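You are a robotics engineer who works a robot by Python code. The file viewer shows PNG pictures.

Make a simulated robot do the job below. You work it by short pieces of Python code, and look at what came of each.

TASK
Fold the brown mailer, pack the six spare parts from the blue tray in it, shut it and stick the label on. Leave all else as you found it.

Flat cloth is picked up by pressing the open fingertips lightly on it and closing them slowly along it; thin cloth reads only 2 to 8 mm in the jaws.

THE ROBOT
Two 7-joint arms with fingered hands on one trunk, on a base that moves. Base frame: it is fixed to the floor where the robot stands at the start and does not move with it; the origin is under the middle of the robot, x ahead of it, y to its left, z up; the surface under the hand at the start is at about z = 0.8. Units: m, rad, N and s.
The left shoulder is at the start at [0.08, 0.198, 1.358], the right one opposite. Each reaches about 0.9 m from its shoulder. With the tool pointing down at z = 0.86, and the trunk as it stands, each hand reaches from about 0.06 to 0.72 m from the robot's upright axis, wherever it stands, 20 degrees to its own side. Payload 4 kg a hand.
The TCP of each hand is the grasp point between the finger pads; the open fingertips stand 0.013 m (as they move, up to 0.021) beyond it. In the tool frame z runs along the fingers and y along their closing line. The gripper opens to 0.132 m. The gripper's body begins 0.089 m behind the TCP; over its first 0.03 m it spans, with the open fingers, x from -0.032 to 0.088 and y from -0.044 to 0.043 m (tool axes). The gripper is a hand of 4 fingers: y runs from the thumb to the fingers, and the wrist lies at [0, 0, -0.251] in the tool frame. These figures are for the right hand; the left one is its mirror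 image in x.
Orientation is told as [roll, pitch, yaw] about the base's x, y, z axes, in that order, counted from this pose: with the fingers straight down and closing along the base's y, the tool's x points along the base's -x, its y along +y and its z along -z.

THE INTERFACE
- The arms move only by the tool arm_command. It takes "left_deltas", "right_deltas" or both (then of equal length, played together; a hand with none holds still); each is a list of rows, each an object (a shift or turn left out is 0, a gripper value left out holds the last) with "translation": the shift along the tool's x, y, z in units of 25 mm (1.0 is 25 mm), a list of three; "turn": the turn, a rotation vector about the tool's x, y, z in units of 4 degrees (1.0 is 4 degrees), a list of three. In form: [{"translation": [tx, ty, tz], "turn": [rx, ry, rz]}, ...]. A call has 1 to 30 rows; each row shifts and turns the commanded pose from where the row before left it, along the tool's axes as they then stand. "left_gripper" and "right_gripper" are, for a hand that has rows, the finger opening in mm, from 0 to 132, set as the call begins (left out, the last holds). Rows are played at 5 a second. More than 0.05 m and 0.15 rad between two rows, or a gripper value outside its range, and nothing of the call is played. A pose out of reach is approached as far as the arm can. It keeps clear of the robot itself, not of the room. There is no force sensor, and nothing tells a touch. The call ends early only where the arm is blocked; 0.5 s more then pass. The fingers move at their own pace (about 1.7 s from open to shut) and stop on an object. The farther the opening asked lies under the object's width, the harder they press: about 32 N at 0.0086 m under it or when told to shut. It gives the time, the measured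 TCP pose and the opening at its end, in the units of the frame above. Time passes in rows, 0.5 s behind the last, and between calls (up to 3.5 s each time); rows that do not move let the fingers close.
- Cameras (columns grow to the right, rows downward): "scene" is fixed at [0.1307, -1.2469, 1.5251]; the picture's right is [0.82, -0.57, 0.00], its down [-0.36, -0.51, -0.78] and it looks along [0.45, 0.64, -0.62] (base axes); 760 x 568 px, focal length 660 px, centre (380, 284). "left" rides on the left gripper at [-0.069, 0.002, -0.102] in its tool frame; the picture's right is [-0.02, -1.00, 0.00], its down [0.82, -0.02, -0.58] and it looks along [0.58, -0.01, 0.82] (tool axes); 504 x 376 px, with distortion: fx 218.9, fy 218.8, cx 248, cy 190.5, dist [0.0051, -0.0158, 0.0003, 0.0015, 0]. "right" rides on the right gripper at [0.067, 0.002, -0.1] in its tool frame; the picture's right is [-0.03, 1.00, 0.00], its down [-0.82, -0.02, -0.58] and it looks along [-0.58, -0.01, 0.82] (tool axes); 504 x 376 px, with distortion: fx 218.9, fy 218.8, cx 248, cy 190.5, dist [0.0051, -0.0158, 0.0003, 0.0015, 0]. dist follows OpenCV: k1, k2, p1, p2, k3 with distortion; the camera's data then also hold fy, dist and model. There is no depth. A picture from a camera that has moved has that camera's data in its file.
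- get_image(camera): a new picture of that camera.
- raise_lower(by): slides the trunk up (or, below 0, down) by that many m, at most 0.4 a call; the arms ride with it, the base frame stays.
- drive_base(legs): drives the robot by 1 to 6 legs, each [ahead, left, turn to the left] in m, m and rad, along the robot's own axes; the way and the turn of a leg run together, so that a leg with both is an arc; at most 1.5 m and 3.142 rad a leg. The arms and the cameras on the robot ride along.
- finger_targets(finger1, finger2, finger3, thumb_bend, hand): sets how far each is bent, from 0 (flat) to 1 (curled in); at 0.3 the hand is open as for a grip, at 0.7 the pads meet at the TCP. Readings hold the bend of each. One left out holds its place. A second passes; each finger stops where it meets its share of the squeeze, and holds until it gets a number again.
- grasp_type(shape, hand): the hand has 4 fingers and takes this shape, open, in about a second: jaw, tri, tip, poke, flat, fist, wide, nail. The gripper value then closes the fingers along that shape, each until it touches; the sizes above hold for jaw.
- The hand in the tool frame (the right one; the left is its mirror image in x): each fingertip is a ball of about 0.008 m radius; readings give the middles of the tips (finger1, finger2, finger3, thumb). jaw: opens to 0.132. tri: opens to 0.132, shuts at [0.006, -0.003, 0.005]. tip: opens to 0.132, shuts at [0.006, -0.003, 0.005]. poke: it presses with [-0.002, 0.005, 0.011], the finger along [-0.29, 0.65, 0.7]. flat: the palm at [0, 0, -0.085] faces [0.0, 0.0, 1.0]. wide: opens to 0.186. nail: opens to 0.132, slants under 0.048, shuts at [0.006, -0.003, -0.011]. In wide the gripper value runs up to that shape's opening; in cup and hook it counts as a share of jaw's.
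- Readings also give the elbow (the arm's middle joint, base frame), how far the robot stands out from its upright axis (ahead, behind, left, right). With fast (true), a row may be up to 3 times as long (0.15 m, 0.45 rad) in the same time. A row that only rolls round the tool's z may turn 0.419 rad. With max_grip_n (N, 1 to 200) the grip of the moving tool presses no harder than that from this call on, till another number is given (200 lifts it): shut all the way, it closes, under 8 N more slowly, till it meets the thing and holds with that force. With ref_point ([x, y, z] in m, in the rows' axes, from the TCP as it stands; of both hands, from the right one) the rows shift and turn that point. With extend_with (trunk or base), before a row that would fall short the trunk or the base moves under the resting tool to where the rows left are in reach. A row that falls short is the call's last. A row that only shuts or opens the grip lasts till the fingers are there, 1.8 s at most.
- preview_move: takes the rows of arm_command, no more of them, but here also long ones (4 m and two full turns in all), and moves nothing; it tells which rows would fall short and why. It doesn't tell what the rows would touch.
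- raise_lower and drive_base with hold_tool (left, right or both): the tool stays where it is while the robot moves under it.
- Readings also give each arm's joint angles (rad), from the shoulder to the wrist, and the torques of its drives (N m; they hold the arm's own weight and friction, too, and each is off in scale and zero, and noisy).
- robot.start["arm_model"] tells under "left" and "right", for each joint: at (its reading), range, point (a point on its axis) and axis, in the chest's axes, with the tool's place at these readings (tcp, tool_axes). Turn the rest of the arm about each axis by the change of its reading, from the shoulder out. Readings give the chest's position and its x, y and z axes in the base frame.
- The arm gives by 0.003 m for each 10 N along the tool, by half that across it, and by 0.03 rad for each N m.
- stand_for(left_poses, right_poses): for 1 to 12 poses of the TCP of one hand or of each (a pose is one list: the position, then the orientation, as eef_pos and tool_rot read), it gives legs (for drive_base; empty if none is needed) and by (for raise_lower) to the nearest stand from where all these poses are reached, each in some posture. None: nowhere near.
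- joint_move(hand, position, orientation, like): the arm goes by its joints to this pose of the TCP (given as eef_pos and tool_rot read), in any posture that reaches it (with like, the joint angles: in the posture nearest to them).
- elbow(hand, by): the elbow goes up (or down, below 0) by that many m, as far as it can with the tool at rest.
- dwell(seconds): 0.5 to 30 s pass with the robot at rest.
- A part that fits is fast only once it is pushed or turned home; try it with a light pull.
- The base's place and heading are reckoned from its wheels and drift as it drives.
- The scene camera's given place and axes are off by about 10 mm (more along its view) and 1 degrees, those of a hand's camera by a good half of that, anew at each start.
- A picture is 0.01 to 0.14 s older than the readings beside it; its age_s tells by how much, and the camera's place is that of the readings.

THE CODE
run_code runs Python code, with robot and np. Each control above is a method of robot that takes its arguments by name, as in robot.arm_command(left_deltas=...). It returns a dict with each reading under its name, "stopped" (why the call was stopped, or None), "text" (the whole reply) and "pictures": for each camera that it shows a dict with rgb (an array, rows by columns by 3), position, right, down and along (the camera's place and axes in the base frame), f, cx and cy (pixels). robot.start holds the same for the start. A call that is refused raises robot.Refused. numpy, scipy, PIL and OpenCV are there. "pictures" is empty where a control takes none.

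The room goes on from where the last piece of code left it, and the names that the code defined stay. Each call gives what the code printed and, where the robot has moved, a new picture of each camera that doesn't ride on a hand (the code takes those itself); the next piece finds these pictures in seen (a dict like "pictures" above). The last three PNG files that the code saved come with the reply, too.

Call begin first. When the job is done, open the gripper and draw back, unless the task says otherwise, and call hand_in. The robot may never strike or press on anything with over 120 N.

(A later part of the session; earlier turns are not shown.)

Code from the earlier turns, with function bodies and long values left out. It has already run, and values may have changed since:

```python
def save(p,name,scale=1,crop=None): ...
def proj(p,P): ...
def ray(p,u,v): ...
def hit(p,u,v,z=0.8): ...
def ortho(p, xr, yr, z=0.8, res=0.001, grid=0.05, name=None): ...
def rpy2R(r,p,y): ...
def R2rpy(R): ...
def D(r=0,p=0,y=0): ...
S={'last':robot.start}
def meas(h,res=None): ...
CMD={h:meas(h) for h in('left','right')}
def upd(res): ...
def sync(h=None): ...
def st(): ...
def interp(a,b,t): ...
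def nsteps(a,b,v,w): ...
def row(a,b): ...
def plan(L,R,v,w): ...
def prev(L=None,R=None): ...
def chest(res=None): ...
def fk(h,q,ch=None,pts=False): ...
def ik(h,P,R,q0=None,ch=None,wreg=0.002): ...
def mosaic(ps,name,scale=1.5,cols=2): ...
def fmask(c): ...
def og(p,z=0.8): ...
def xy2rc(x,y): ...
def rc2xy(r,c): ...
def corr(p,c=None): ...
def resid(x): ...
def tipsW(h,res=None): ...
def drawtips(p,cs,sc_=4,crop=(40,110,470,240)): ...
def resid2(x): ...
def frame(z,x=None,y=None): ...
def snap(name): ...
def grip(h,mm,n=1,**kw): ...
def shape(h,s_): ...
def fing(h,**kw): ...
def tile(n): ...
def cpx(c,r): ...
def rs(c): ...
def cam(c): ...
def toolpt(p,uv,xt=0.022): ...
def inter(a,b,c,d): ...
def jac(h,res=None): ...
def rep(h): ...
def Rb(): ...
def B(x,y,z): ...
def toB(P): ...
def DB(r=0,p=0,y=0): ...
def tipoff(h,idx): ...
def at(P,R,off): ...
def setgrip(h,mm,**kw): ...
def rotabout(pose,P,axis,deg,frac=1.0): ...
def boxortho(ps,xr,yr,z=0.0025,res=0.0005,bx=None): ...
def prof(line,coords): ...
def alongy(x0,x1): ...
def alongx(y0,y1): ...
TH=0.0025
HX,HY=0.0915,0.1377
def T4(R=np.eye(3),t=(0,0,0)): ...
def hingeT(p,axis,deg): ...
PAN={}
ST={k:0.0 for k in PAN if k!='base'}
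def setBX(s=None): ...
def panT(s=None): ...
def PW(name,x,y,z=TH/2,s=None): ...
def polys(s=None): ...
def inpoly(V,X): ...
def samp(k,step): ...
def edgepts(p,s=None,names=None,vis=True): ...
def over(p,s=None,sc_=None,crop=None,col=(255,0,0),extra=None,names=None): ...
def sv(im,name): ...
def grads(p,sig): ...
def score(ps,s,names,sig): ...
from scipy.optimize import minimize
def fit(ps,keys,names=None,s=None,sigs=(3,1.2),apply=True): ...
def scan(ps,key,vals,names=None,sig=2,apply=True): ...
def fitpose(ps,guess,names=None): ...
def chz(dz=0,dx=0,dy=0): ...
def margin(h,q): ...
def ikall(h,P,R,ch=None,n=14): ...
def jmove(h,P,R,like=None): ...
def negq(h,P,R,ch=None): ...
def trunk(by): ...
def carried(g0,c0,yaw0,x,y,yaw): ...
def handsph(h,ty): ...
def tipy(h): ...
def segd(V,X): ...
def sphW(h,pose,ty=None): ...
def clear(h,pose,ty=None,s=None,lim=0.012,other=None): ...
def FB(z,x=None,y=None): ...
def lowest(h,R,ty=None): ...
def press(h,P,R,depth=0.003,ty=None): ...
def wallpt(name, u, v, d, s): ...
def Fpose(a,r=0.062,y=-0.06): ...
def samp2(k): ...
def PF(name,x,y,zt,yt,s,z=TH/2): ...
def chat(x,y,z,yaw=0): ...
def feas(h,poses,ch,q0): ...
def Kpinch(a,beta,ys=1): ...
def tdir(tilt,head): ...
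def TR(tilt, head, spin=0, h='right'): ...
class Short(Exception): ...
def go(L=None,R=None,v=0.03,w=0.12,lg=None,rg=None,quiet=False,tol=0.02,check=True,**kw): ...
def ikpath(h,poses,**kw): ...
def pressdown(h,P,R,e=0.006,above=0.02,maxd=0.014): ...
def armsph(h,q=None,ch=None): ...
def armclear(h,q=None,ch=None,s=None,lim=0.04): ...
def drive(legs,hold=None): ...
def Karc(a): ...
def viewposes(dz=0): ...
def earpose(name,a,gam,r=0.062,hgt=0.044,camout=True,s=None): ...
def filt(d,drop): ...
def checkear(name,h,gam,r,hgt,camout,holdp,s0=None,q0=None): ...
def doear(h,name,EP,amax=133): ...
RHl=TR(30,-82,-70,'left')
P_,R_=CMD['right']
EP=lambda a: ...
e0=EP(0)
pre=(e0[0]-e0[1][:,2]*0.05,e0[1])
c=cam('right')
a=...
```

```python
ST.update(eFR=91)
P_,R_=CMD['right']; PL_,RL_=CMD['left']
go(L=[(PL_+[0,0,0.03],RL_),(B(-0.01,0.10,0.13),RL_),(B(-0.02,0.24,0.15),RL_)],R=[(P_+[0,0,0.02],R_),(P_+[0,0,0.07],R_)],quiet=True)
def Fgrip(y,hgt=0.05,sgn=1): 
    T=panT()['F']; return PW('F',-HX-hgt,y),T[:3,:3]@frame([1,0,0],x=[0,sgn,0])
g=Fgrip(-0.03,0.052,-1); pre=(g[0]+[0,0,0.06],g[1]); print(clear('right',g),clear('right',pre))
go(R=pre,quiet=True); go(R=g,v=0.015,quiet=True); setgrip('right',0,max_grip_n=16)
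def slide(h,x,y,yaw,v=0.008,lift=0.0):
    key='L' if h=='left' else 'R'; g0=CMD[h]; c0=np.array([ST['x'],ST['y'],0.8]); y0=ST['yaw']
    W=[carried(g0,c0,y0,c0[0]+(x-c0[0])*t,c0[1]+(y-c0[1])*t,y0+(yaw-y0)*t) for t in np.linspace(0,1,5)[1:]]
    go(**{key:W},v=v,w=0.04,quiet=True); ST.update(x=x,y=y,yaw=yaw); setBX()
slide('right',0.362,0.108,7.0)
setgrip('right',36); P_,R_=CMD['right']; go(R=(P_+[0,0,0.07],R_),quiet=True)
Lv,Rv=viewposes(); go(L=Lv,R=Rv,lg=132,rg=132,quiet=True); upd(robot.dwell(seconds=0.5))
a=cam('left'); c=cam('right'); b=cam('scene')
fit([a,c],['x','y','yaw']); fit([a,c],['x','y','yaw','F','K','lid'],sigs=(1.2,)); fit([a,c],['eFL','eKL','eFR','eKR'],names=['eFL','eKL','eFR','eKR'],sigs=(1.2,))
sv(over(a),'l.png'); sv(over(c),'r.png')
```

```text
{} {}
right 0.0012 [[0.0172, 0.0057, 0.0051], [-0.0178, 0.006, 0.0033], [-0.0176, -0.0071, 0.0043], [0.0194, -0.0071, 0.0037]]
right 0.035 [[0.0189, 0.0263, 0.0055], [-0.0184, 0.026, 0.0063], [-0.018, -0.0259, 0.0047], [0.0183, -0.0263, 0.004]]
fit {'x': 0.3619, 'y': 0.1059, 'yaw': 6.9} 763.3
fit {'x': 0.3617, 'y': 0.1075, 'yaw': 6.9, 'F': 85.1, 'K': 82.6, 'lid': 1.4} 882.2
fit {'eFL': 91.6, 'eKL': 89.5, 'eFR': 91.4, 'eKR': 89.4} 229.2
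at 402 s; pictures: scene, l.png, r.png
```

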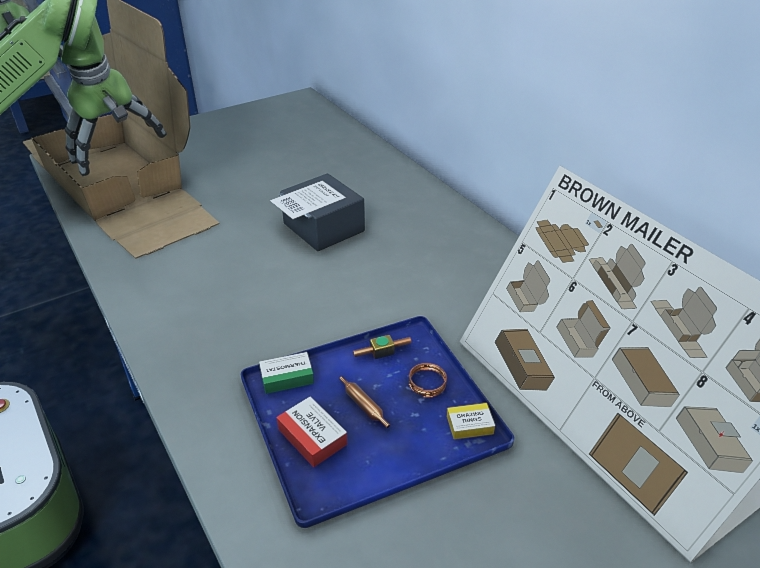

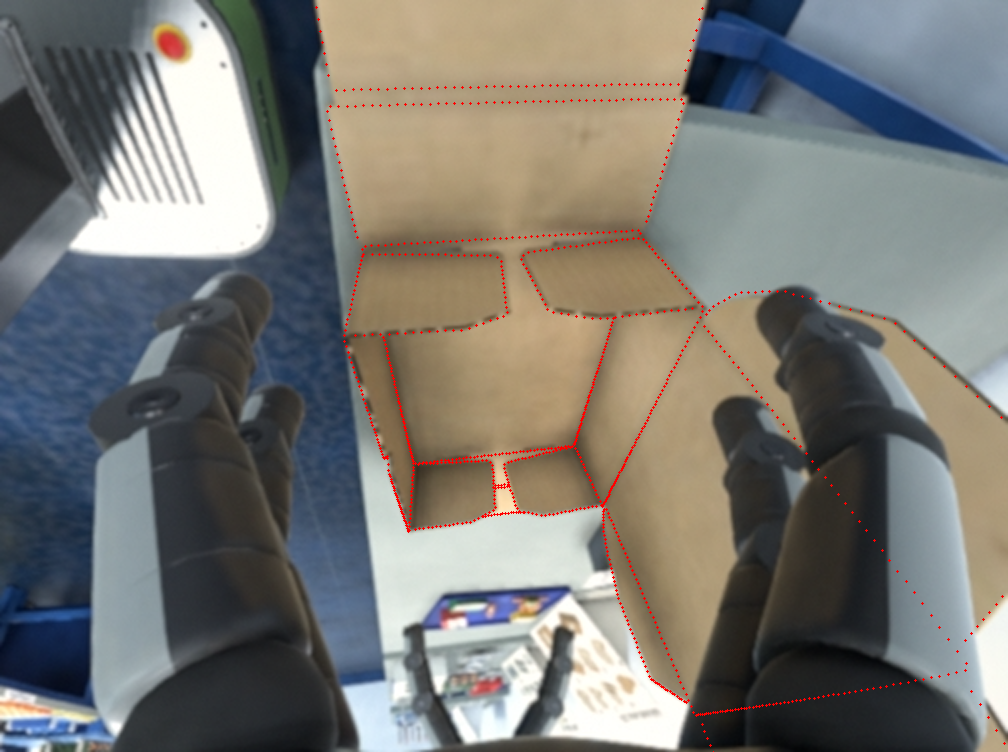

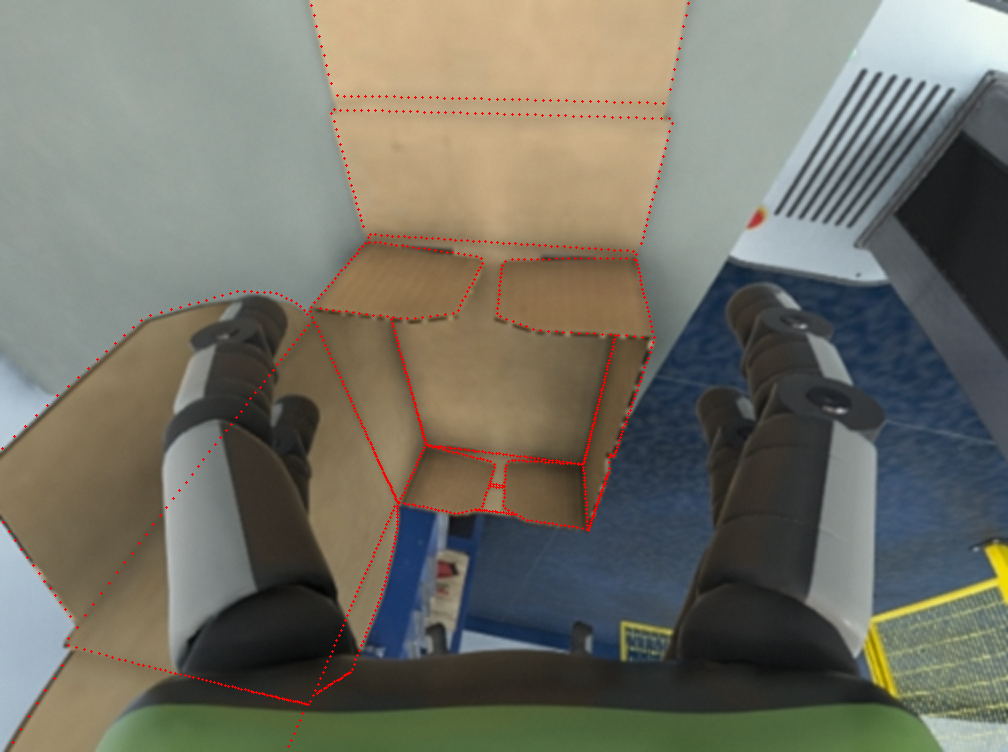

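```python
def rollstate(side,th,al=0,s=None): return {**(s or ST),'o'+side:al,'t'+side:th/2,'i'+side:th/2}
HOOK50=np.array([0.033,0.005])
def hookR(side,tilt,camfront=True,dh=0):
    h='left' if side=='L' else 'right'; sy=1 if side=='L' else -1
    z=tdir(tilt,-90*sy+dh*sy); x=np.array([1.,0,0])*(1 if camfront else -1)*(1 if h=='left' else -1)
    return Rb()@frame(z,x=x)
def lowoff(R,ty=0.033,tz=0.005): return np.array([0,-np.sign(R[2,1])*ty,tz])
def hookpose(side,th,R,x=0.025,d=0.062,al=0,ty=0.033):
    sy=1 if side=='L' else -1
    return at(PW('i'+side,x,sy*(0.2227+d),-0.008,rollstate(side,th,al)),R,lowoff(R,ty))
CH=chat(-0.15,0.30,1.31,0)
RL=hookR('L',45,True); A=(-20,0,30,60,90,115); ps=[hookpose('L',a,RL) for a in A]
w_,m,qL=feas('left',ps,CH,[0.2,0.2,0.6,1,1.6,-2.1,-0.8]); print(w_,np.round(m,2),np.round(qL[0],2))
for a,p_ in zip(A,ps): print(a,clear('left',p_,0.033,rollstate('L',max(a,0))))
for tilt,head,spin in [(30,0,90),(30,0,-90),(25,10,90),(25,10,-90),(20,25,90),(20,25,-90),(30,10,0),(20,20,0),(25,20,120),(25,20,60)]:
    R=TR(tilt,head,spin); hp=press('right',B(-0.04,0.178,TH),R,0.003,0.005)
    w_,m,q_=feas('right',[hp],CH,[0,0,0.8,1.2,1.0,-2.2,-0.5+np.radians(spin)]); cl={}
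    for a,p_ in zip(A[3:],ps[3:]): cl.update({k+str(a):v for k,v in filt(clear('right',hp,0.005,rollstate('L',a),other=(p_,0.033)),['oL','table']).items() if a==115 or k in('iL','hand')})
    print(tilt,head,spin,round(w_,3),np.round(q_[0],2),cl)
```

```text
7.96282626237619e-09 [1.74 1.04 0.94 1.08 1.35 0.76 2.06] [ 0.11 -0.03  0.49  1.11  1.4  -1.91 -0.94]
-20 {'tL': 'f0T 8', 'iL': 'f0T 6'}
0 {'iL': 'f2d -4'}
30 {'iL': 'f3T 0'}
60 {'iL': 'f3T 0'}
90 {'iL': 'f3T -0'}
115 {'iL': 'f2T 0'}
30 0 90 0.0 [-0.5  -0.39  0.59  1.6   0.27 -1.56  0.84] {'hand60': 'f0p-f0T 28', 'iL90': 'cam 7', 'hand90': 'f0p-f0T 20', 'base115': 'f2d -2', 'F115': 'palm -5', 'iL115': 'f0p -3', 'eFL115': 'f2m -5', 'eKL115': 'f1d 0', 'hand115': 'f0m-f3T 7'}
30 0 -90 0.0 [-0.6  -0.35  0.59  1.55  0.23 -1.59 -2.19] {'iL60': 'f1d -2', 'hand60': 'f2p-f0T 11', 'iL90': 'f1m -6', 'hand90': 'f2m-f3T 0', 'tL115': 'f1d -5', 'iL115': 'f1m -11', 'eFL115': 'cam 11', 'hand115': 'f2m-f3d -8'}
25 10 90 0.0 [-0.44 -0.41  0.6   1.63  0.45 -1.67  0.64] {'iL90': 'cam 10', 'base115': 'f2d -2', 'F115': 'f2p -8', 'iL115': 'f0p -5', 'eFL115': 'f2m -13', 'hand115': 'f0m-f3T 15'}
25 10 -90 0.0 [-0.55 -0.39  0.61  1.6   0.4  -1.68 -2.38] {'iL60': 'f1T -0', 'hand60': 'f2p-f0T 28', 'iL90': 'f2m -9', 'hand90': 'f2m-f3T 17', 'tL115': 'f1T -4', 'iL115': 'f2d -9', 'hand115': 'f2m-f3d 14'}
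20 25 90 0.0 [-0.36 -0.32  0.61  1.56  0.64 -1.82  0.38] {'hand60': 'f0p-f0T 30', 'hand90': 'palm-f0d 25', 'base115': 'f2d -1', 'F115': 'palm 9', 'iL115': 'f0p -10', 'eFL115': 'f2m -12', 'eKL115': 'f1d 12', 'hand115': 'f0m-f3T 9'}
20 25 -90 0.0 [-0.47 -0.34  0.62  1.57  0.6  -1.81 -2.66] {'iL60': 'f2T 0', 'hand60': 'f3p-f0T 30', 'iL90': 'f2m -12', 'hand90': 'f2m-f3T 22', 'F115': 'f0p 11', 'tL115': 'f2T -3', 'iL115': 'f3p -10', 'eFL115': 'f0p 9', 'hand115': 'f3m-f3T 9'}
30 10 0 0.0 [-0.48 -0.42  0.59  1.65  0.36 -1.55 -0.92] {'iL90': 'f1m -3', 'hand90': 'f1m-f3T 27', 'base115': 'f3d 10', 'F115': 'palm 8', 'iL115': 'f1m -11', 'eFL115': 'f3p -13', 'hand115': 'f1m-f3T 20'}
20 20 0 0.0 [-0.42 -0.3   0.62  1.53  0.59 -1.82 -1.04] {'iL90': 'f1m -7', 'hand90': 'nub-f0m 11', 'base115': 'f3d 11', 'F115': 'cam 9', 'iL115': 'f0m -10', 'eFL115': 'f3m -12', 'eKL115': 'f2m 9', 'hand115': 'nub-f0m 4'}
25 20 120 0.0 [-0.48 -0.37  0.6   1.61  0.51 -1.68  1.04] {'iL60': 'f3d 2', 'hand60': 'f0p-f0T 19', 'iL90': 'f3d -5', 'hand90': 'f0m-f3T 19', 'tL115': 'f3T 1', 'iL115': 'f0d -11', 'hand115': 'f0m-f3T 3'}
25 20 60 0.0 [-0.4  -0.37  0.6   1.61  0.54 -1.68 -0.09] {'hand60': 'f1p-f0T 28', 'iL90': 'f0m 5', 'hand90': 'f1p-f0T 17', 'base115': 'f2d 7', 'F115': 'palm 1', 'iL115': 'f0m -11', 'eFL115': 'f2m -10', 'hand115': 'f1m-f3T 8'}
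at 402 s; pictures: none, as the robot has not moved
```

```python
def pdist(C,r_,T,k):
    Ti=np.linalg.inv(T[k]); Q=C@Ti[:3,:3].T+Ti[:3,3]; dz=Q[:,2]-TH/2
    return np.where(inpoly(PAN[k][3],Q[:,:2]),np.abs(dz),np.hypot(segd(PAN[k][3],Q[:,:2]),dz))-r_-TH/2
def pressC(h,xy,R,z=TH,depth=0.0,ty=0.005):
    lo=lowest(h,R,ty); P=B(xy[0],xy[1],z)-R[:,2]*0.005; P[2]=0.8+z-lo[2]-depth; return (P,R)
def opthold(h,x0,bounds,cases,skip,wpen=0.0):
    oth='left' if h=='right' else 'right'; pre_=[(panT(s_),sphW(oth,p_,t_)[:2] if p_ is not None else None) for s_,p_,t_ in cases]
    def f(x):
        hp=pressC(h,x[3:5],TR(x[0],x[1],x[2],h)); C,r_,_=sphW(h,hp,0.005); d=[]
        for T,o in pre_:
            d+=[pdist(C,r_,T,k).min() for k in PAN if k not in skip]
            if o is not None: d.append((np.linalg.norm(C[:,None]-o[0][None],axis=2)-r_[:,None]-o[1][None]).min()-0.008)
        return -min(d)
    sc_=np.array([10,10,10,.01,.01]); lo,hi=np.array(bounds).T
    r=minimize(lambda u:f(np.clip(x0+u*sc_,lo,hi)),np.zeros(5),method='Nelder-Mead',options=dict(initial_simplex=np.vstack([np.zeros(5),np.eye(5)*0.8]),maxfev=200))
    return np.clip(x0+r.x*sc_,lo,hi),-r.fun
ps=[hookpose('L',a,RL,x=0.03) for a in (60,100)]
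cases=[(rollstate('L',a),p_,0.033) for a,p_ in zip((60,100),ps)]
for sp in (90,-90):
    x,c_=opthold('right',np.array([28,-5,sp,-0.04,0.174]),[(10,40),(-30,30),(sp-30,sp+30),(-0.045,-0.02),(0.16,0.2)],cases,['base','oL','tL'])
    hp=pressC('right',x[3:],TR(*x[:3])); w_,m,q_=feas('right',[hp],CH,[0,0,0.8,1.2,1.0,-2.2,-0.5+np.radians(sp)])
    print(np.round(x,3),round(c_,4),w_,np.round(q_[0],2),clear('right',hp,0.005,rollstate('L',100),other=(ps[1],0.033)))
```

```text
[ 2.5180e+01 -1.1000e+00  9.0438e+01 -3.2000e-02  1.7100e-01] 0.0068 3.160537942332427e-08 [-0.53 -0.39  0.62  1.59  0.35 -1.72  0.95] {'base': 'f2T 8', 'F': 'f2p 7', 'oL': 'f2T -0', 'iL': 'f0p 7', 'eFL': 'f2m 7', 'table': 'f2T 2', 'hand': 'f0m-f3T 23'}
[ 2.5180e+01 -1.1000e+00 -8.9562e+01 -3.2000e-02  1.7100e-01] 0.0068 3.1580969036836513e-08 [-0.53 -0.39  0.63  1.59  0.35 -1.72 -2.19] {'base': 'f0T 8', 'F': 'f0p 7', 'oL': 'f0T -0', 'iL': 'f2p 7', 'eFL': 'f0m 7', 'table': 'f0T 2', 'hand': 'f2m-f3T 23'}
at 402 s; pictures: none, as the robot has not moved
```

```python
RHo=TR(25,-1,90); RL=hookR('L',45,True)
go(L=([0.27,0.33,0.98],TR(30,-60,-60,'left')),R=([0.26,-0.08,0.98],TR(25,20,20)),lg=50,rg=0,quiet=True)
x_,y_,_=S['last']['robot x, y, heading']
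drive([[-0.16-x_,0.29-y_,0]]); st()
go(L=[(B(0.0,0.36,0.16),TR(35,-80,-80,'left'))],R=[(B(-0.06,0.12,0.17),TR(25,0,60)),(B(-0.04,0.171,0.13),RHo)],quiet=True)
a=cam('left'); c=cam('right'); b=cam('scene')
fit([a,c],['x','y','yaw'],names=['base','oL','iL','F','eFL','eKL','K','dL']); fit([a,c],['x','y','yaw','F','K'],sigs=(1.2,))
sv(over(a),'l.png'); sv(over(c),'r.png')
```

```text
base [-0.1635, 0.296, 0.009] [-0.1639, 0.2974, 1.3294] []
left [0.2767 0.5745 0.9786] rpy [  26.9   14.4 -169.1] err mm [0. 0. 0.] deg [0. 0. 0.] grip 0.0502 q [ 0.55 -0.68  1.5   1.14  1.45 -2.38 -0.91]
right [0.27  0.161 0.981] rpy [  8.7 -23.5   5.5] err mm [0. 0. 0.] deg [0. 0. 0.] grip 0.0 q [-0.04 -0.76  1.18  1.75  0.95 -2.2  -0.81]
fit {'x': 0.3581, 'y': 0.1094, 'yaw': 6.2} 432.2
fit {'x': 0.3598, 'y': 0.1091, 'yaw': 6.6, 'F': 85.5, 'K': 82.8} 633.3
at 411 s; pictures: scene, l.png, r.png
```

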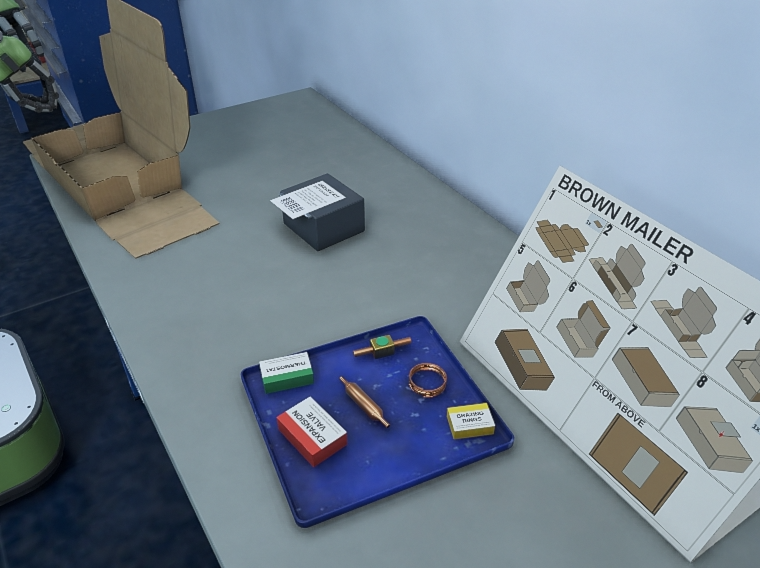

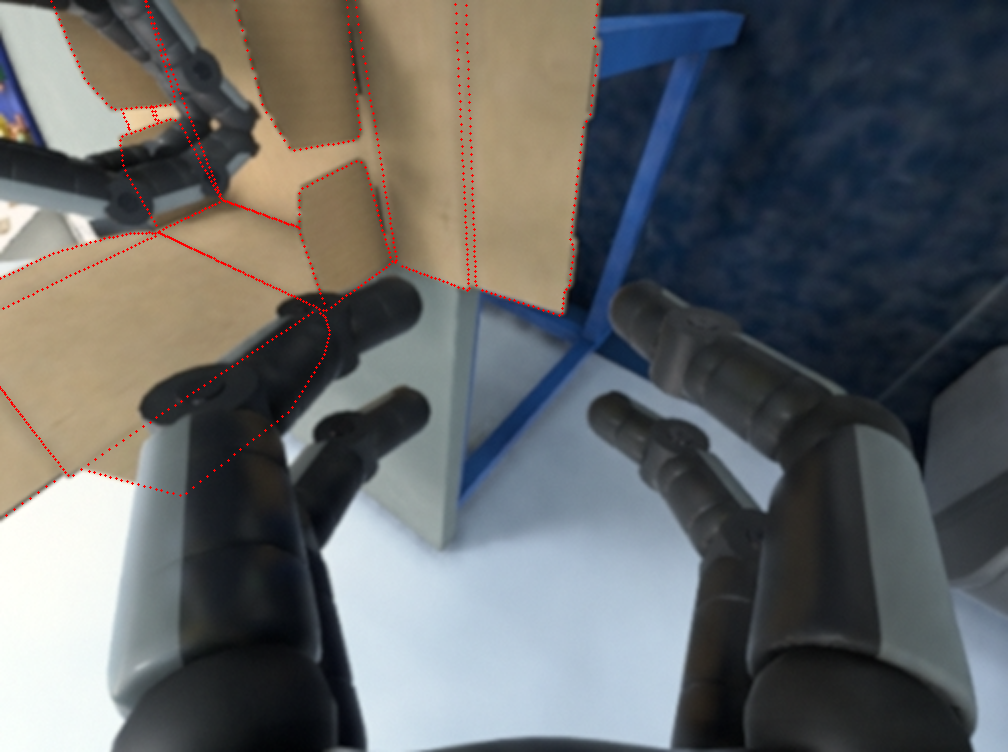

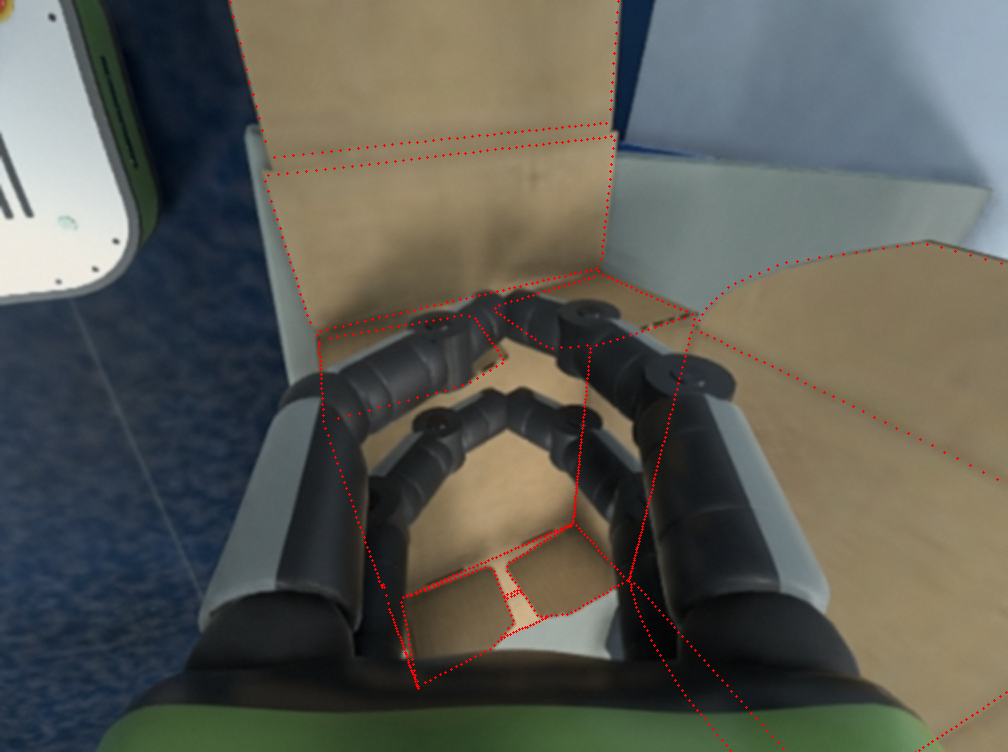

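```python
def pressto(h,hp,e=0.006,above=0.02,maxd=0.016):
    key='L' if h=='left' else 'R'
    go(**{key:(hp[0]+[0,0,above],hp[1])},v=0.02,quiet=True); d=0.001
    while True:
        go(**{key:(hp[0]-[0,0,d],hp[1])},v=0.006,quiet=True); err=meas(h)[0][2]-CMD[h][0][2]
        if err>=e-0.001 or d>=maxd: break
        d=min(maxd,d+max(0.0015,min(0.005,e-err)))
    print('press',h,'depth',round(d,4),'err',round(err,4))
RHo=TR(25,-1,90); RL=hookR('L',45,True)
HP=lambda a:hookpose('L',a,RL,x=0.03)
pre=HP(-20); pre2=(pre[0]+Rb()@[0,0.045,0],RL); pre3=(pre2[0]+[0,0.01,0.08],RL)
pressto('right',pressC('right',(-0.032,0.172),RHo),0.009)
go(L=[pre3,pre2],quiet=True); go(L=pre,v=0.015,quiet=True); rep('left')
ims=[]
for a0,a1 in ((-20,20),(20,45),(45,70)):
    go(L=[HP(a) for a in np.linspace(a0,a1,7)[1:]],quiet=True); rep('left'); rep('right'); ims.append((cam('left'),a1))
    if meas('right')[0][2]-CMD['right'][0][2]>0.016: break
mosaic([over(p_,rollstate('L',a),1.4) for p_,a in ims]+[over(cam('right'),rollstate('L',70),1.4)],'m.png',1)
```

```text
press right depth 0.0078 err 0.0088
left cmd [0.3599 0.3687 0.797 ] err [-1.3 -2.1  0.3] rot [ 0.4 -0.1 -0. ] tipz [0.8171 0.8168 0.7703 0.7699] w 0.0502 tq [1.6, 16.27, 7.26, 8.51, 0.55, 0.12, -0.01]
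left cmd [0.3592 0.375  0.8418] err [-1.  -1.4 -0.4] rot [ 0.4 -0.4  0. ] tipz [0.8611 0.861  0.8144 0.8128] w 0.0501 tq [1.27, 16.42, 7.83, 9.06, 0.75, 0.28, -0.01]
right cmd [0.3061 0.2761 0.8084] err [-1.  -0.3  8.7] rot [ 0.1 -0.3 -0.1] tipz [0.8144 0.8146 0.8108 0.812 ] w 0.0 tq [-0.37, 2.96, 7.63, 2.65, 0.33, 0.09, -0.04]
left cmd [0.3605 0.3636 0.8681] err [0.6 1.1 0.8] rot [ 0.4 -0.4  0. ] tipz [0.8886 0.8885 0.8421 0.8412] w 0.0507 tq [0.94, 16.95, 8.26, 9.82, 1.05, 0.43, 0.06]
right cmd [0.3061 0.2761 0.8084] err [-0.8 -0.2  8.7] rot [ 0.1 -0.3 -0.1] tipz [0.8144 0.8146 0.8108 0.812 ] w 0.0 tq [-0.48, 2.51, 7.34, 2.8, 0.42, 0.1, -0.02]
left cmd [0.3629 0.3425 0.8872] err [-0.4 -0.3 -1.2] rot [ 0.5 -0.3 -0.1] tipz [0.9057 0.9056 0.8598 0.8593] w 0.0495 tq [0.18, 15.96, 8.14, 9.32, 1.14, 0.37, 0.03]
right cmd [0.3061 0.2761 0.8084] err [ 1.3 -0.1  7.9] rot [ 0.1 -0.3 -0.1] tipz [0.8144 0.8138 0.81   0.8112] w 0.0 tq [-0.46, 2.17, 7.13, 2.78, 0.45, 0.03, -0.03]
at 423 s; pictures: scene, m.png
```

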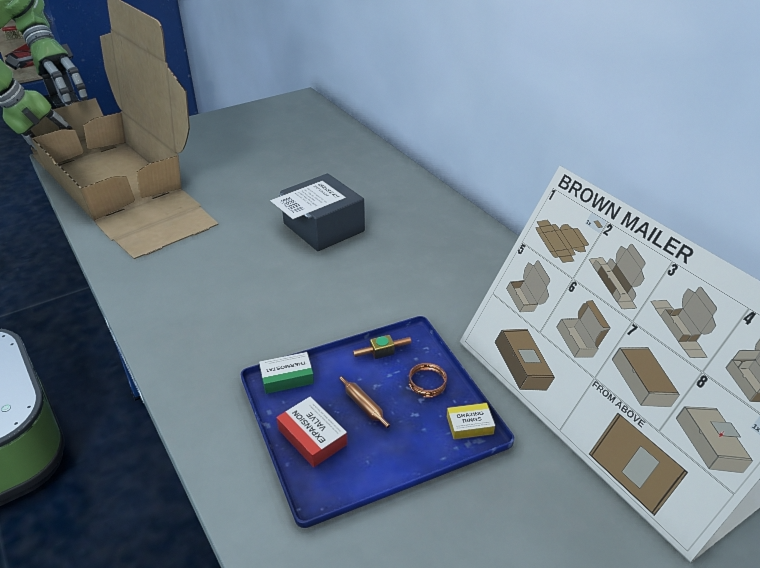

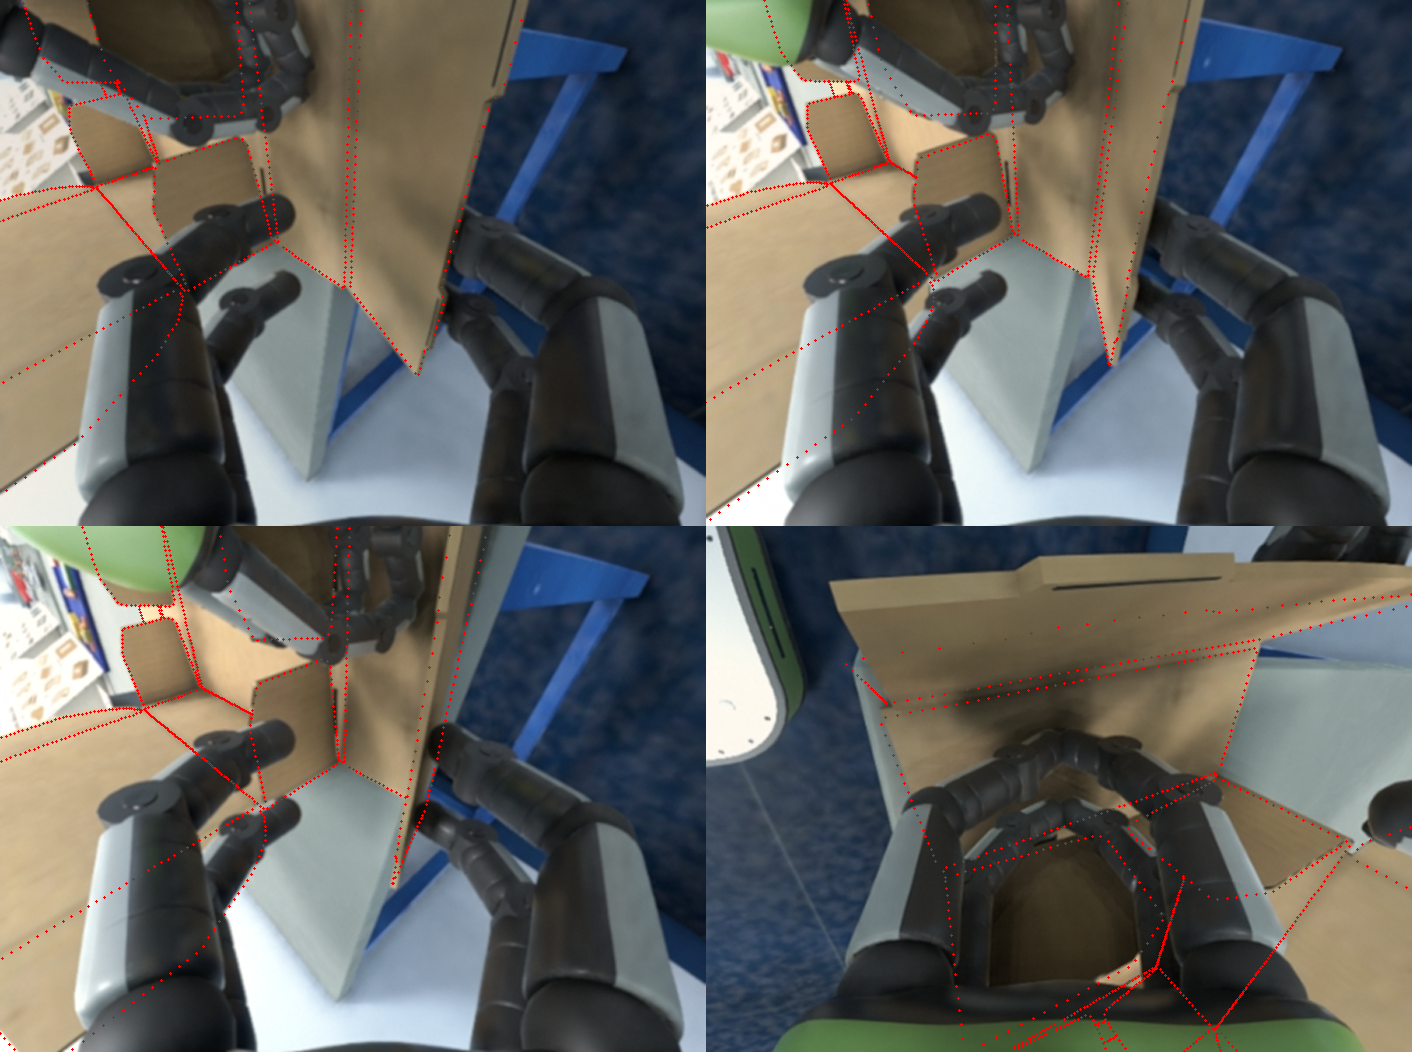

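```python
def scanroll(ps,side,vals,al=None,sig=1.5):
    al=ST['o'+side] if al is None else al
    v=np.array([score(ps,rollstate(side,a,al),['i'+side],sig) for a in vals]); o=[i for i in np.argsort(-v) if (i==0 or v[i]>=v[i-1]) and (i==len(v)-1 or v[i]>=v[i+1])][:3]
    print('roll',[(float(vals[i]),round(float(v[i]),1)) for i in o]); ST.update(rollstate(side,float(vals[o[0]]),al))
go(L=[HP(a) for a in np.linspace(70,103,8)[1:]],quiet=True); rep('left'); a1=cam('left'); b1=cam('scene')
scanroll([a1,b1],'L',np.arange(80,120,1.),0); s1=dict(ST)
go(L=[HP(a) for a in np.linspace(103,15,14)[1:]],quiet=True); rep('left'); a=cam('left'); b=cam('scene'); c=cam('right')
scanroll([a,b,c],'L',np.arange(15,100,1.),0)
mosaic([over(a1,s1,1.4),over(b1,s1,4,(0,60,176,191)),over(a,None,1.4),over(c,None,1.4)],'m.png',1)
```

```text
left cmd [0.3671 0.3066 0.8961] err [ 0.6 -0.4 -1.1] rot [ 0.5 -0.2  0. ] tipz [0.9147 0.9145 0.8688 0.868 ] w 0.0496 tq [0.3, 14.81, 7.71, 9.62, 0.98, 0.39, 0.04]
roll [(104.0, 60.6), (106.0, 54.3), (97.0, 34.4)]
left cmd [0.3591 0.3759 0.8361] err [ 1.7 -1.6 -0.4] rot [ 0.3 -0.2 -0. ] tipz [0.8555 0.8553 0.8094 0.8087] w 0.0502 tq [1.15, 14.62, 7.45, 8.94, 0.43, 0.17, 0.08]
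roll [(56.0, 83.8), (58.0, 81.8), (45.0, 49.7)]
at 429 s; pictures: scene, m.png
```

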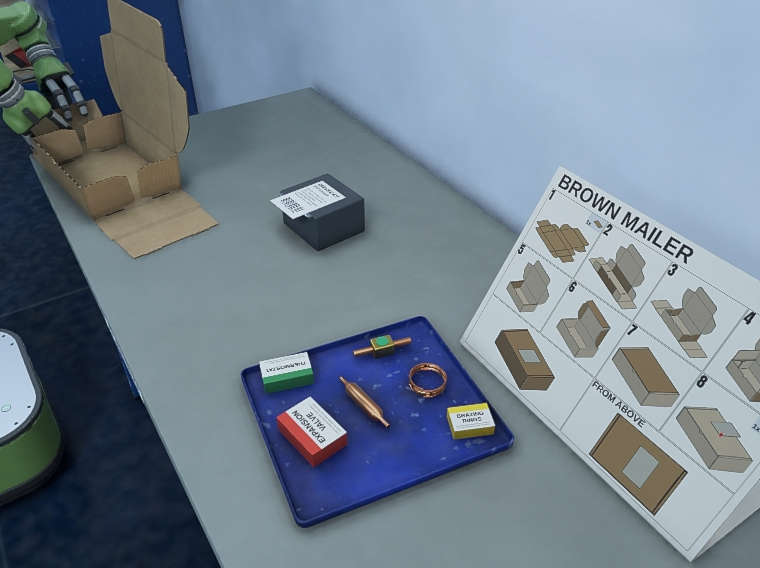

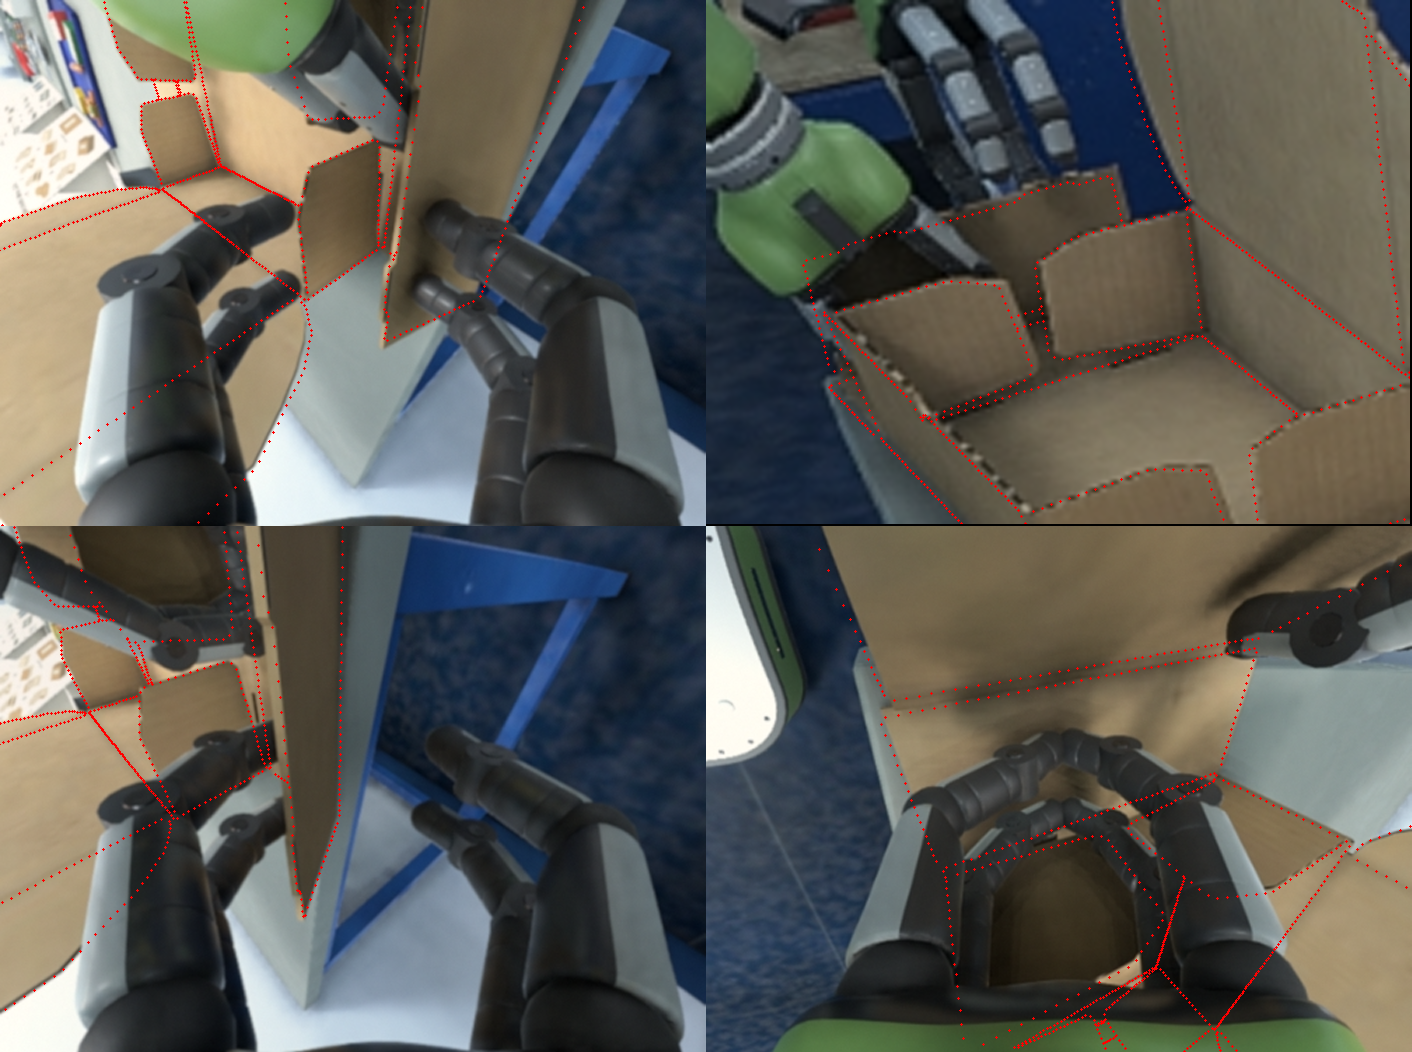

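```python
go(L=[HP(a) for a in (25,35,42)],quiet=True); a=cam('left'); c=cam('right'); scanroll([a,c],'L',np.arange(30,100,1.),0)
RHb=TR(22,35,-10); hb=pressC('right',(-0.01,0.015),RHb); print(clear('right',hb,lim=0.02,other=(HP(140),0.033)))
for a_ in (120,140): print(clear('left',HP(a_),0.033,rollstate('L',a_)))
P_,R_=CMD['right']
W=[(P_-R_[:,2]*0.02+[0,0,0.015],R_),(P_+Rb()@[-0.03,0,0.10],R_),(B(-0.04,0.05,0.13),TR(22,20,40)),(B(-0.015,0.015,0.09),RHb)]
for w_ in W: print(clear('right',w_,other=(CMD['left'],None)))
go(R=W,quiet=True); pressto('right',hb,0.007)
go(L=[HP(a) for a in np.linspace(42,138,17)[1:]],quiet=True); rep('left'); a1=cam('left'); b1=cam('scene')
scanroll([a1,b1],'L',np.arange(110,160,1.),0); s1=dict(ST)
go(L=[HP(a) for a in np.linspace(138,75,10)[1:]],quiet=True); rep('left'); a=cam('left'); b=cam('scene'); c=cam('right')
scanroll([a,b,c],'L',np.arange(70,125,1.),0)
mosaic([over(a1,s1,1.4),over(b1,s1,4,(0,60,176,191)),over(a,None,1.4),over(b,None,4,(0,60,176,191))],'m.png',1)
```

```text
roll [(55.0, 75.1), (58.0, 68.5), (80.0, 21.0)]
{'base': 'f0T 0', 'F': 'cam -4', 'table': 'f0T 3'}
{'iL': 'f2T 0'}
{'iL': 'f2T 0'}
{'F': 'f2p 8', 'eFL': 'f2m 8'}
{}
{}
{}
press right depth 0.005 err 0.0065
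left cmd [0.3713 0.27   0.883 ] err [-2.2  1.1  0.4] rot [ 0.5 -0.2 -0.2] tipz [0.9031 0.9029 0.8572 0.8564] w 0.0503 tq [-0.12, 14.43, 7.63, 8.72, 0.6, 0.26, 0.01]
roll [(130.0, 21.1), (138.0, 16.4), (158.0, 7.3)]
left cmd [0.3635 0.3375 0.8899] err [ 0.5 -1.1 -0.6] rot [ 0.3 -0.1 -0. ] tipz [0.9091 0.9089 0.863  0.8623] w 0.0508 tq [0.56, 15.51, 8.12, 8.89, 0.45, 0.3, 0.08]
roll [(88.0, 108.4), (90.0, 102.8), (99.0, 40.1)]
at 444 s; pictures: scene, m.png
```

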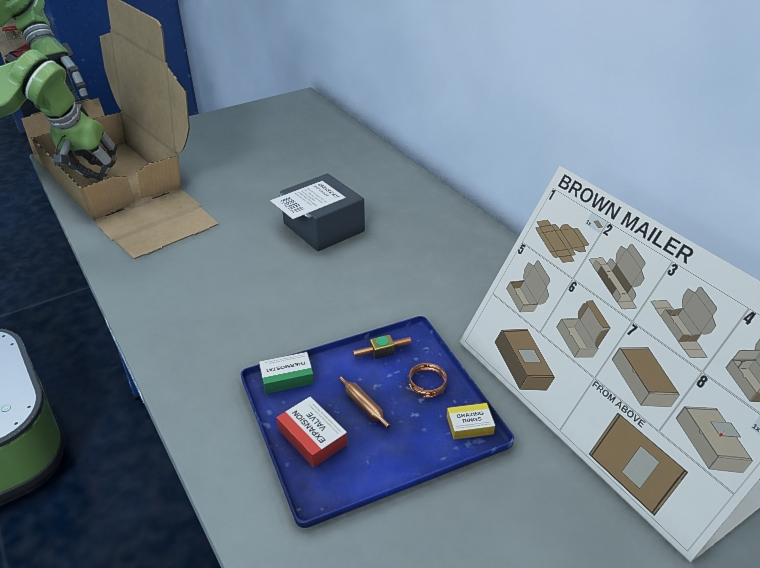

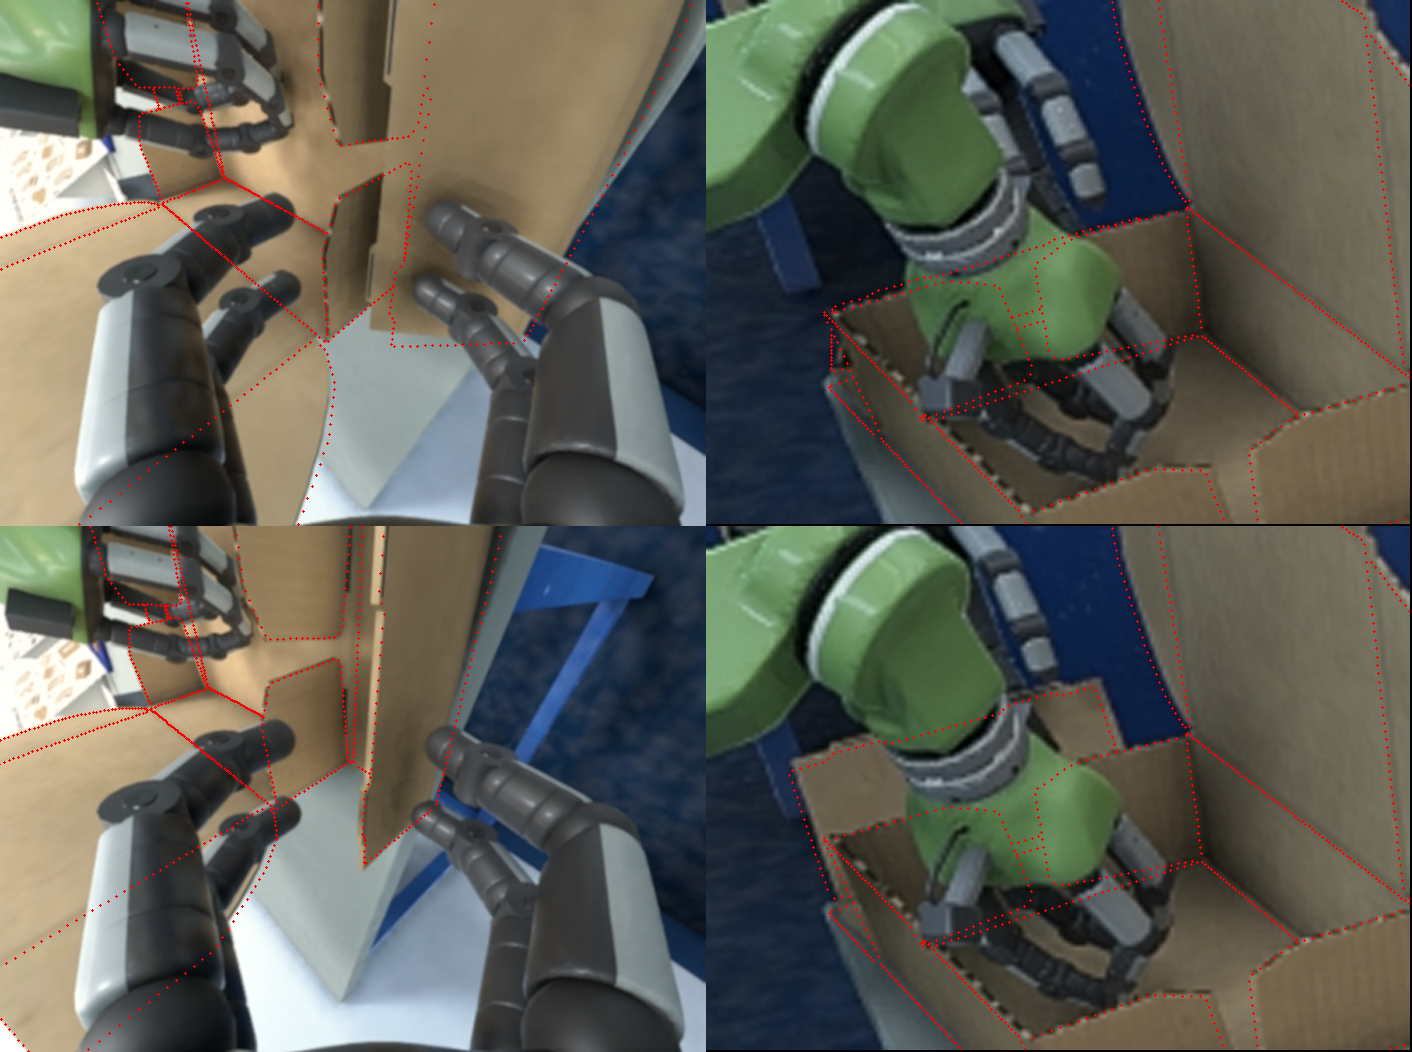

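```python
def liftpose(side,al,th,frac=0.6,d=0.058,x=0.0,camfront=True):
    sy=1 if side=='L' else -1; psi=al+th
    return PW('i'+side,x,sy*(0.2227+d),s=rollstate(side,th,al)),hookR(side,-(psi-90)*frac,camfront)
def liftpath(side,th0,amax=82,n=17,x=0.0):
    return [(al,th0-(th0-42)*max(0,(al-20)/(amax-20))) for al in np.linspace(0,amax,n)]
def clamp(side,al,th,ho=0.058,d=0.058,gap=0.0,x=0.0,camfront=True):
    sy=1 if side=='L' else -1; s_=rollstate(side,th,al)
    Po=toB(PW('o'+side,x,sy*(HY+ho),-0.008,s_)); Pi=toB(PW('i'+side,x,sy*(0.2227+d),-0.008-gap,s_))
    v=Pi-Po; tilt=np.degrees(np.arctan2(v[2],-v[1]*sy)); R=hookR(side,tilt,camfront); dist=np.linalg.norm(v)
    return (B(*((Po+Pi)/2))-R[:,2]*0.005,R),dist/2,tilt
LPs=liftpath('L',89)
cases=[(rollstate('L',th,al),liftpose('L',al,th),0.006) for al,th in (LPs[0],LPs[-1])]+[(rollstate('L',th,90),clamp('L',90,th)[0],clamp('L',90,th)[1]) for th in (89,130)]
x,c_=opthold('right',np.array([22,40,-10,0.005,-0.01]),[(10,35),(10,70),(-50,50),(-0.02,0.02),(-0.025,0.02)],cases,['base']); print(np.round(x,3),c_)
hb=pressC('right',x[3:],TR(*x[:3])); print(clear('right',hb,lim=0.02))
for al,th in LPs[::4]: print(round(al),round(th),clear('left',liftpose('L',al,th),0.006,rollstate('L',th,al),other=(hb,0.005)))
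for al,th in ((40,89),(65,89),(90,89),(90,110),(90,130),(90,150)):
    p_,ty,tl=clamp('L',al,th); print(al,th,round(ty*2-0.016,4),round(tl),clear('left',p_,ty,rollstate('L',th,al),other=(hb,0.005)))
print(feas('left',[liftpose('L',al,th) for al,th in LPs[::4]]+[clamp('L',al,89)[0] for al in (40,65,90)],chest(),S['last']['left_joint angles'])[:2])
```

```text
[ 1.5045e+01  5.0292e+01 -5.6690e+00 -1.0000e-03 -1.5000e-02] 0.02611072138810068
{'base': 'f0T 0', 'table': 'f0T 3'}
0 89 {'iL': 'f0T -3'}
20 89 {'iL': 'f2T -4'}
41 73 {'iL': 'f2T -4'}
62 58 {'iL': 'f2T -4'}
82 42 {'iL': 'f2T -4'}
40 89 0.0642 76 {'oL': 'f2T -0', 'iL': 'f0T -1'}
65 89 0.0642 51 {'oL': 'f2T -0', 'iL': 'f0T -1'}
90 89 0.0642 26 {'oL': 'f3T -0', 'iL': 'f0T -1', 'eFL': 'f3T 5', 'eKL': 'f2T 2'}
90 110 0.0578 10 {'oL': 'f2T -0', 'tL': 'f2d 11', 'iL': 'f0T -0', 'eFL': 'f3T 5', 'eKL': 'f2T 2'}
90 130 0.0504 -6 {'oL': 'f2T 0', 'tL': 'f2d 7', 'iL': 'f0T -0', 'eFL': 'f3T 5', 'eKL': 'f2T 3'}
90 150 0.0421 -24 {'oL': 'f2T -0', 'tL': 'f2d 4', 'iL': 'f1T 0', 'eFL': 'f3T 5', 'eKL': 'f2T 2', 'hand': 'wrist-wrist -16'}
(np.float64(3.315327660360615e-08), array([1.17799494, 0.95989221, 0.51874664, 0.19675177, 0.95690934,
       0.45010783, 1.78751838]))
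at 444 s; pictures: none, as the robot has not moved
```

```python
P_,R_=CMD['right']; go(R=[(P_+Rb()@[0.008,0,0.02],R_)],quiet=True); pressto('right',hb,0.008,above=0.015)
g=liftpose('L',0,89); pre=(g[0]+[0,0,0.045],g[1]); P_,R_=CMD['left']
go(L=[(P_+Rb()@[0,0.015,0.04],R_),pre],lg=36,quiet=True)
a=cam('left'); c=cam('right'); fit([a,c],['x','y','yaw'],names=['base','oL','iL','F','eFL','eKL','K'],sigs=(1.5,)); scanroll([a,c],'L',np.arange(80,100,1.),0)
th0=ST['tL']*2; LPs=liftpath('L',th0)
go(L=liftpose('L',0,th0),v=0.012,quiet=True); setgrip('left',0,max_grip_n=25)
ims=[]
for i0,i1 in ((1,7),(7,12),(12,17)):
    go(L=[liftpose('L',al,th) for al,th in LPs[i0:i1]],quiet=True); rep('left'); rep('right'); ims.append((cam('left'),LPs[i1-1]))
mosaic([over(p_,rollstate('L',th,al),1.4) for p_,(al,th) in ims]+[over(cam('scene'),rollstate('L',LPs[-1][1],LPs[-1][0]),4,(0,40,176,171))],'m.png',1)
```

```text
press right depth 0.0052 err 0.0077
fit {'x': 0.357, 'y': 0.1087, 'yaw': 6.4} 352.8
roll [(85.0, 82.8), (93.0, 45.4), (90.0, 44.7)]
left 0.0001 [[-0.0185, 0.0071, 0.0048], [0.0179, 0.0068, 0.0039], [0.0179, -0.0061, 0.0051], [-0.0176, -0.0067, 0.0041]]
left cmd [0.3359 0.2965 0.9028] err [-0.7 -0.3 -1.9] rot [ 0.1 -0.   0.1] tipz [0.8948 0.8949 0.8976 0.8973] w 0.0001 tq [0.02, 19.57, 8.83, 9.28, 0.27, -0.07, 0.05]
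right cmd [0.3601 0.0935 0.8139] err [ 2.7 -2.9  8.3] rot [-0.5 -0.3  0.1] tipz [0.8132 0.8205 0.8221 0.8143] w 0.0 tq [0.41, 5.02, 7.43, 2.46, -0.41, -0.06, -0.1]
left cmd [0.3396 0.2635 0.9252] err [ 0.5 -0.2  1.5] rot [ 0.1 -0.1  0.1] tipz [0.9201 0.9203 0.924  0.9235] w 0.0001 tq [-0.33, 22.77, 9.01, 9.86, 0.01, -0.14, -0.03]
right cmd [0.3601 0.0935 0.8139] err [ 2.8 -3.   8.3] rot [-0.6 -0.2 -0. ] tipz [0.8133 0.8205 0.822  0.8143] w 0.0 tq [0.7, 5.24, 7.16, 2.23, -0.53, -0.12, -0.17]
left cmd [0.3442 0.2225 0.9334] err [ 0.3 -0.6  0.1] rot [0.3 0.  0.3] tipz [0.9265 0.9266 0.9322 0.9309] w 0.0001 tq [-2.22, 25.96, 8.15, 9.56, 0.3, -0.03, -0.04]
right cmd [0.3601 0.0935 0.8139] err [ 1.6 -2.   5.8] rot [-0.6 -0.2 -0. ] tipz [0.8108 0.818  0.8195 0.8118] w 0.0 tq [0.48, 5.23, 6.94, 2.31, -0.54, 0.11, -0.19]
at 458 s; pictures: scene, m.png
```

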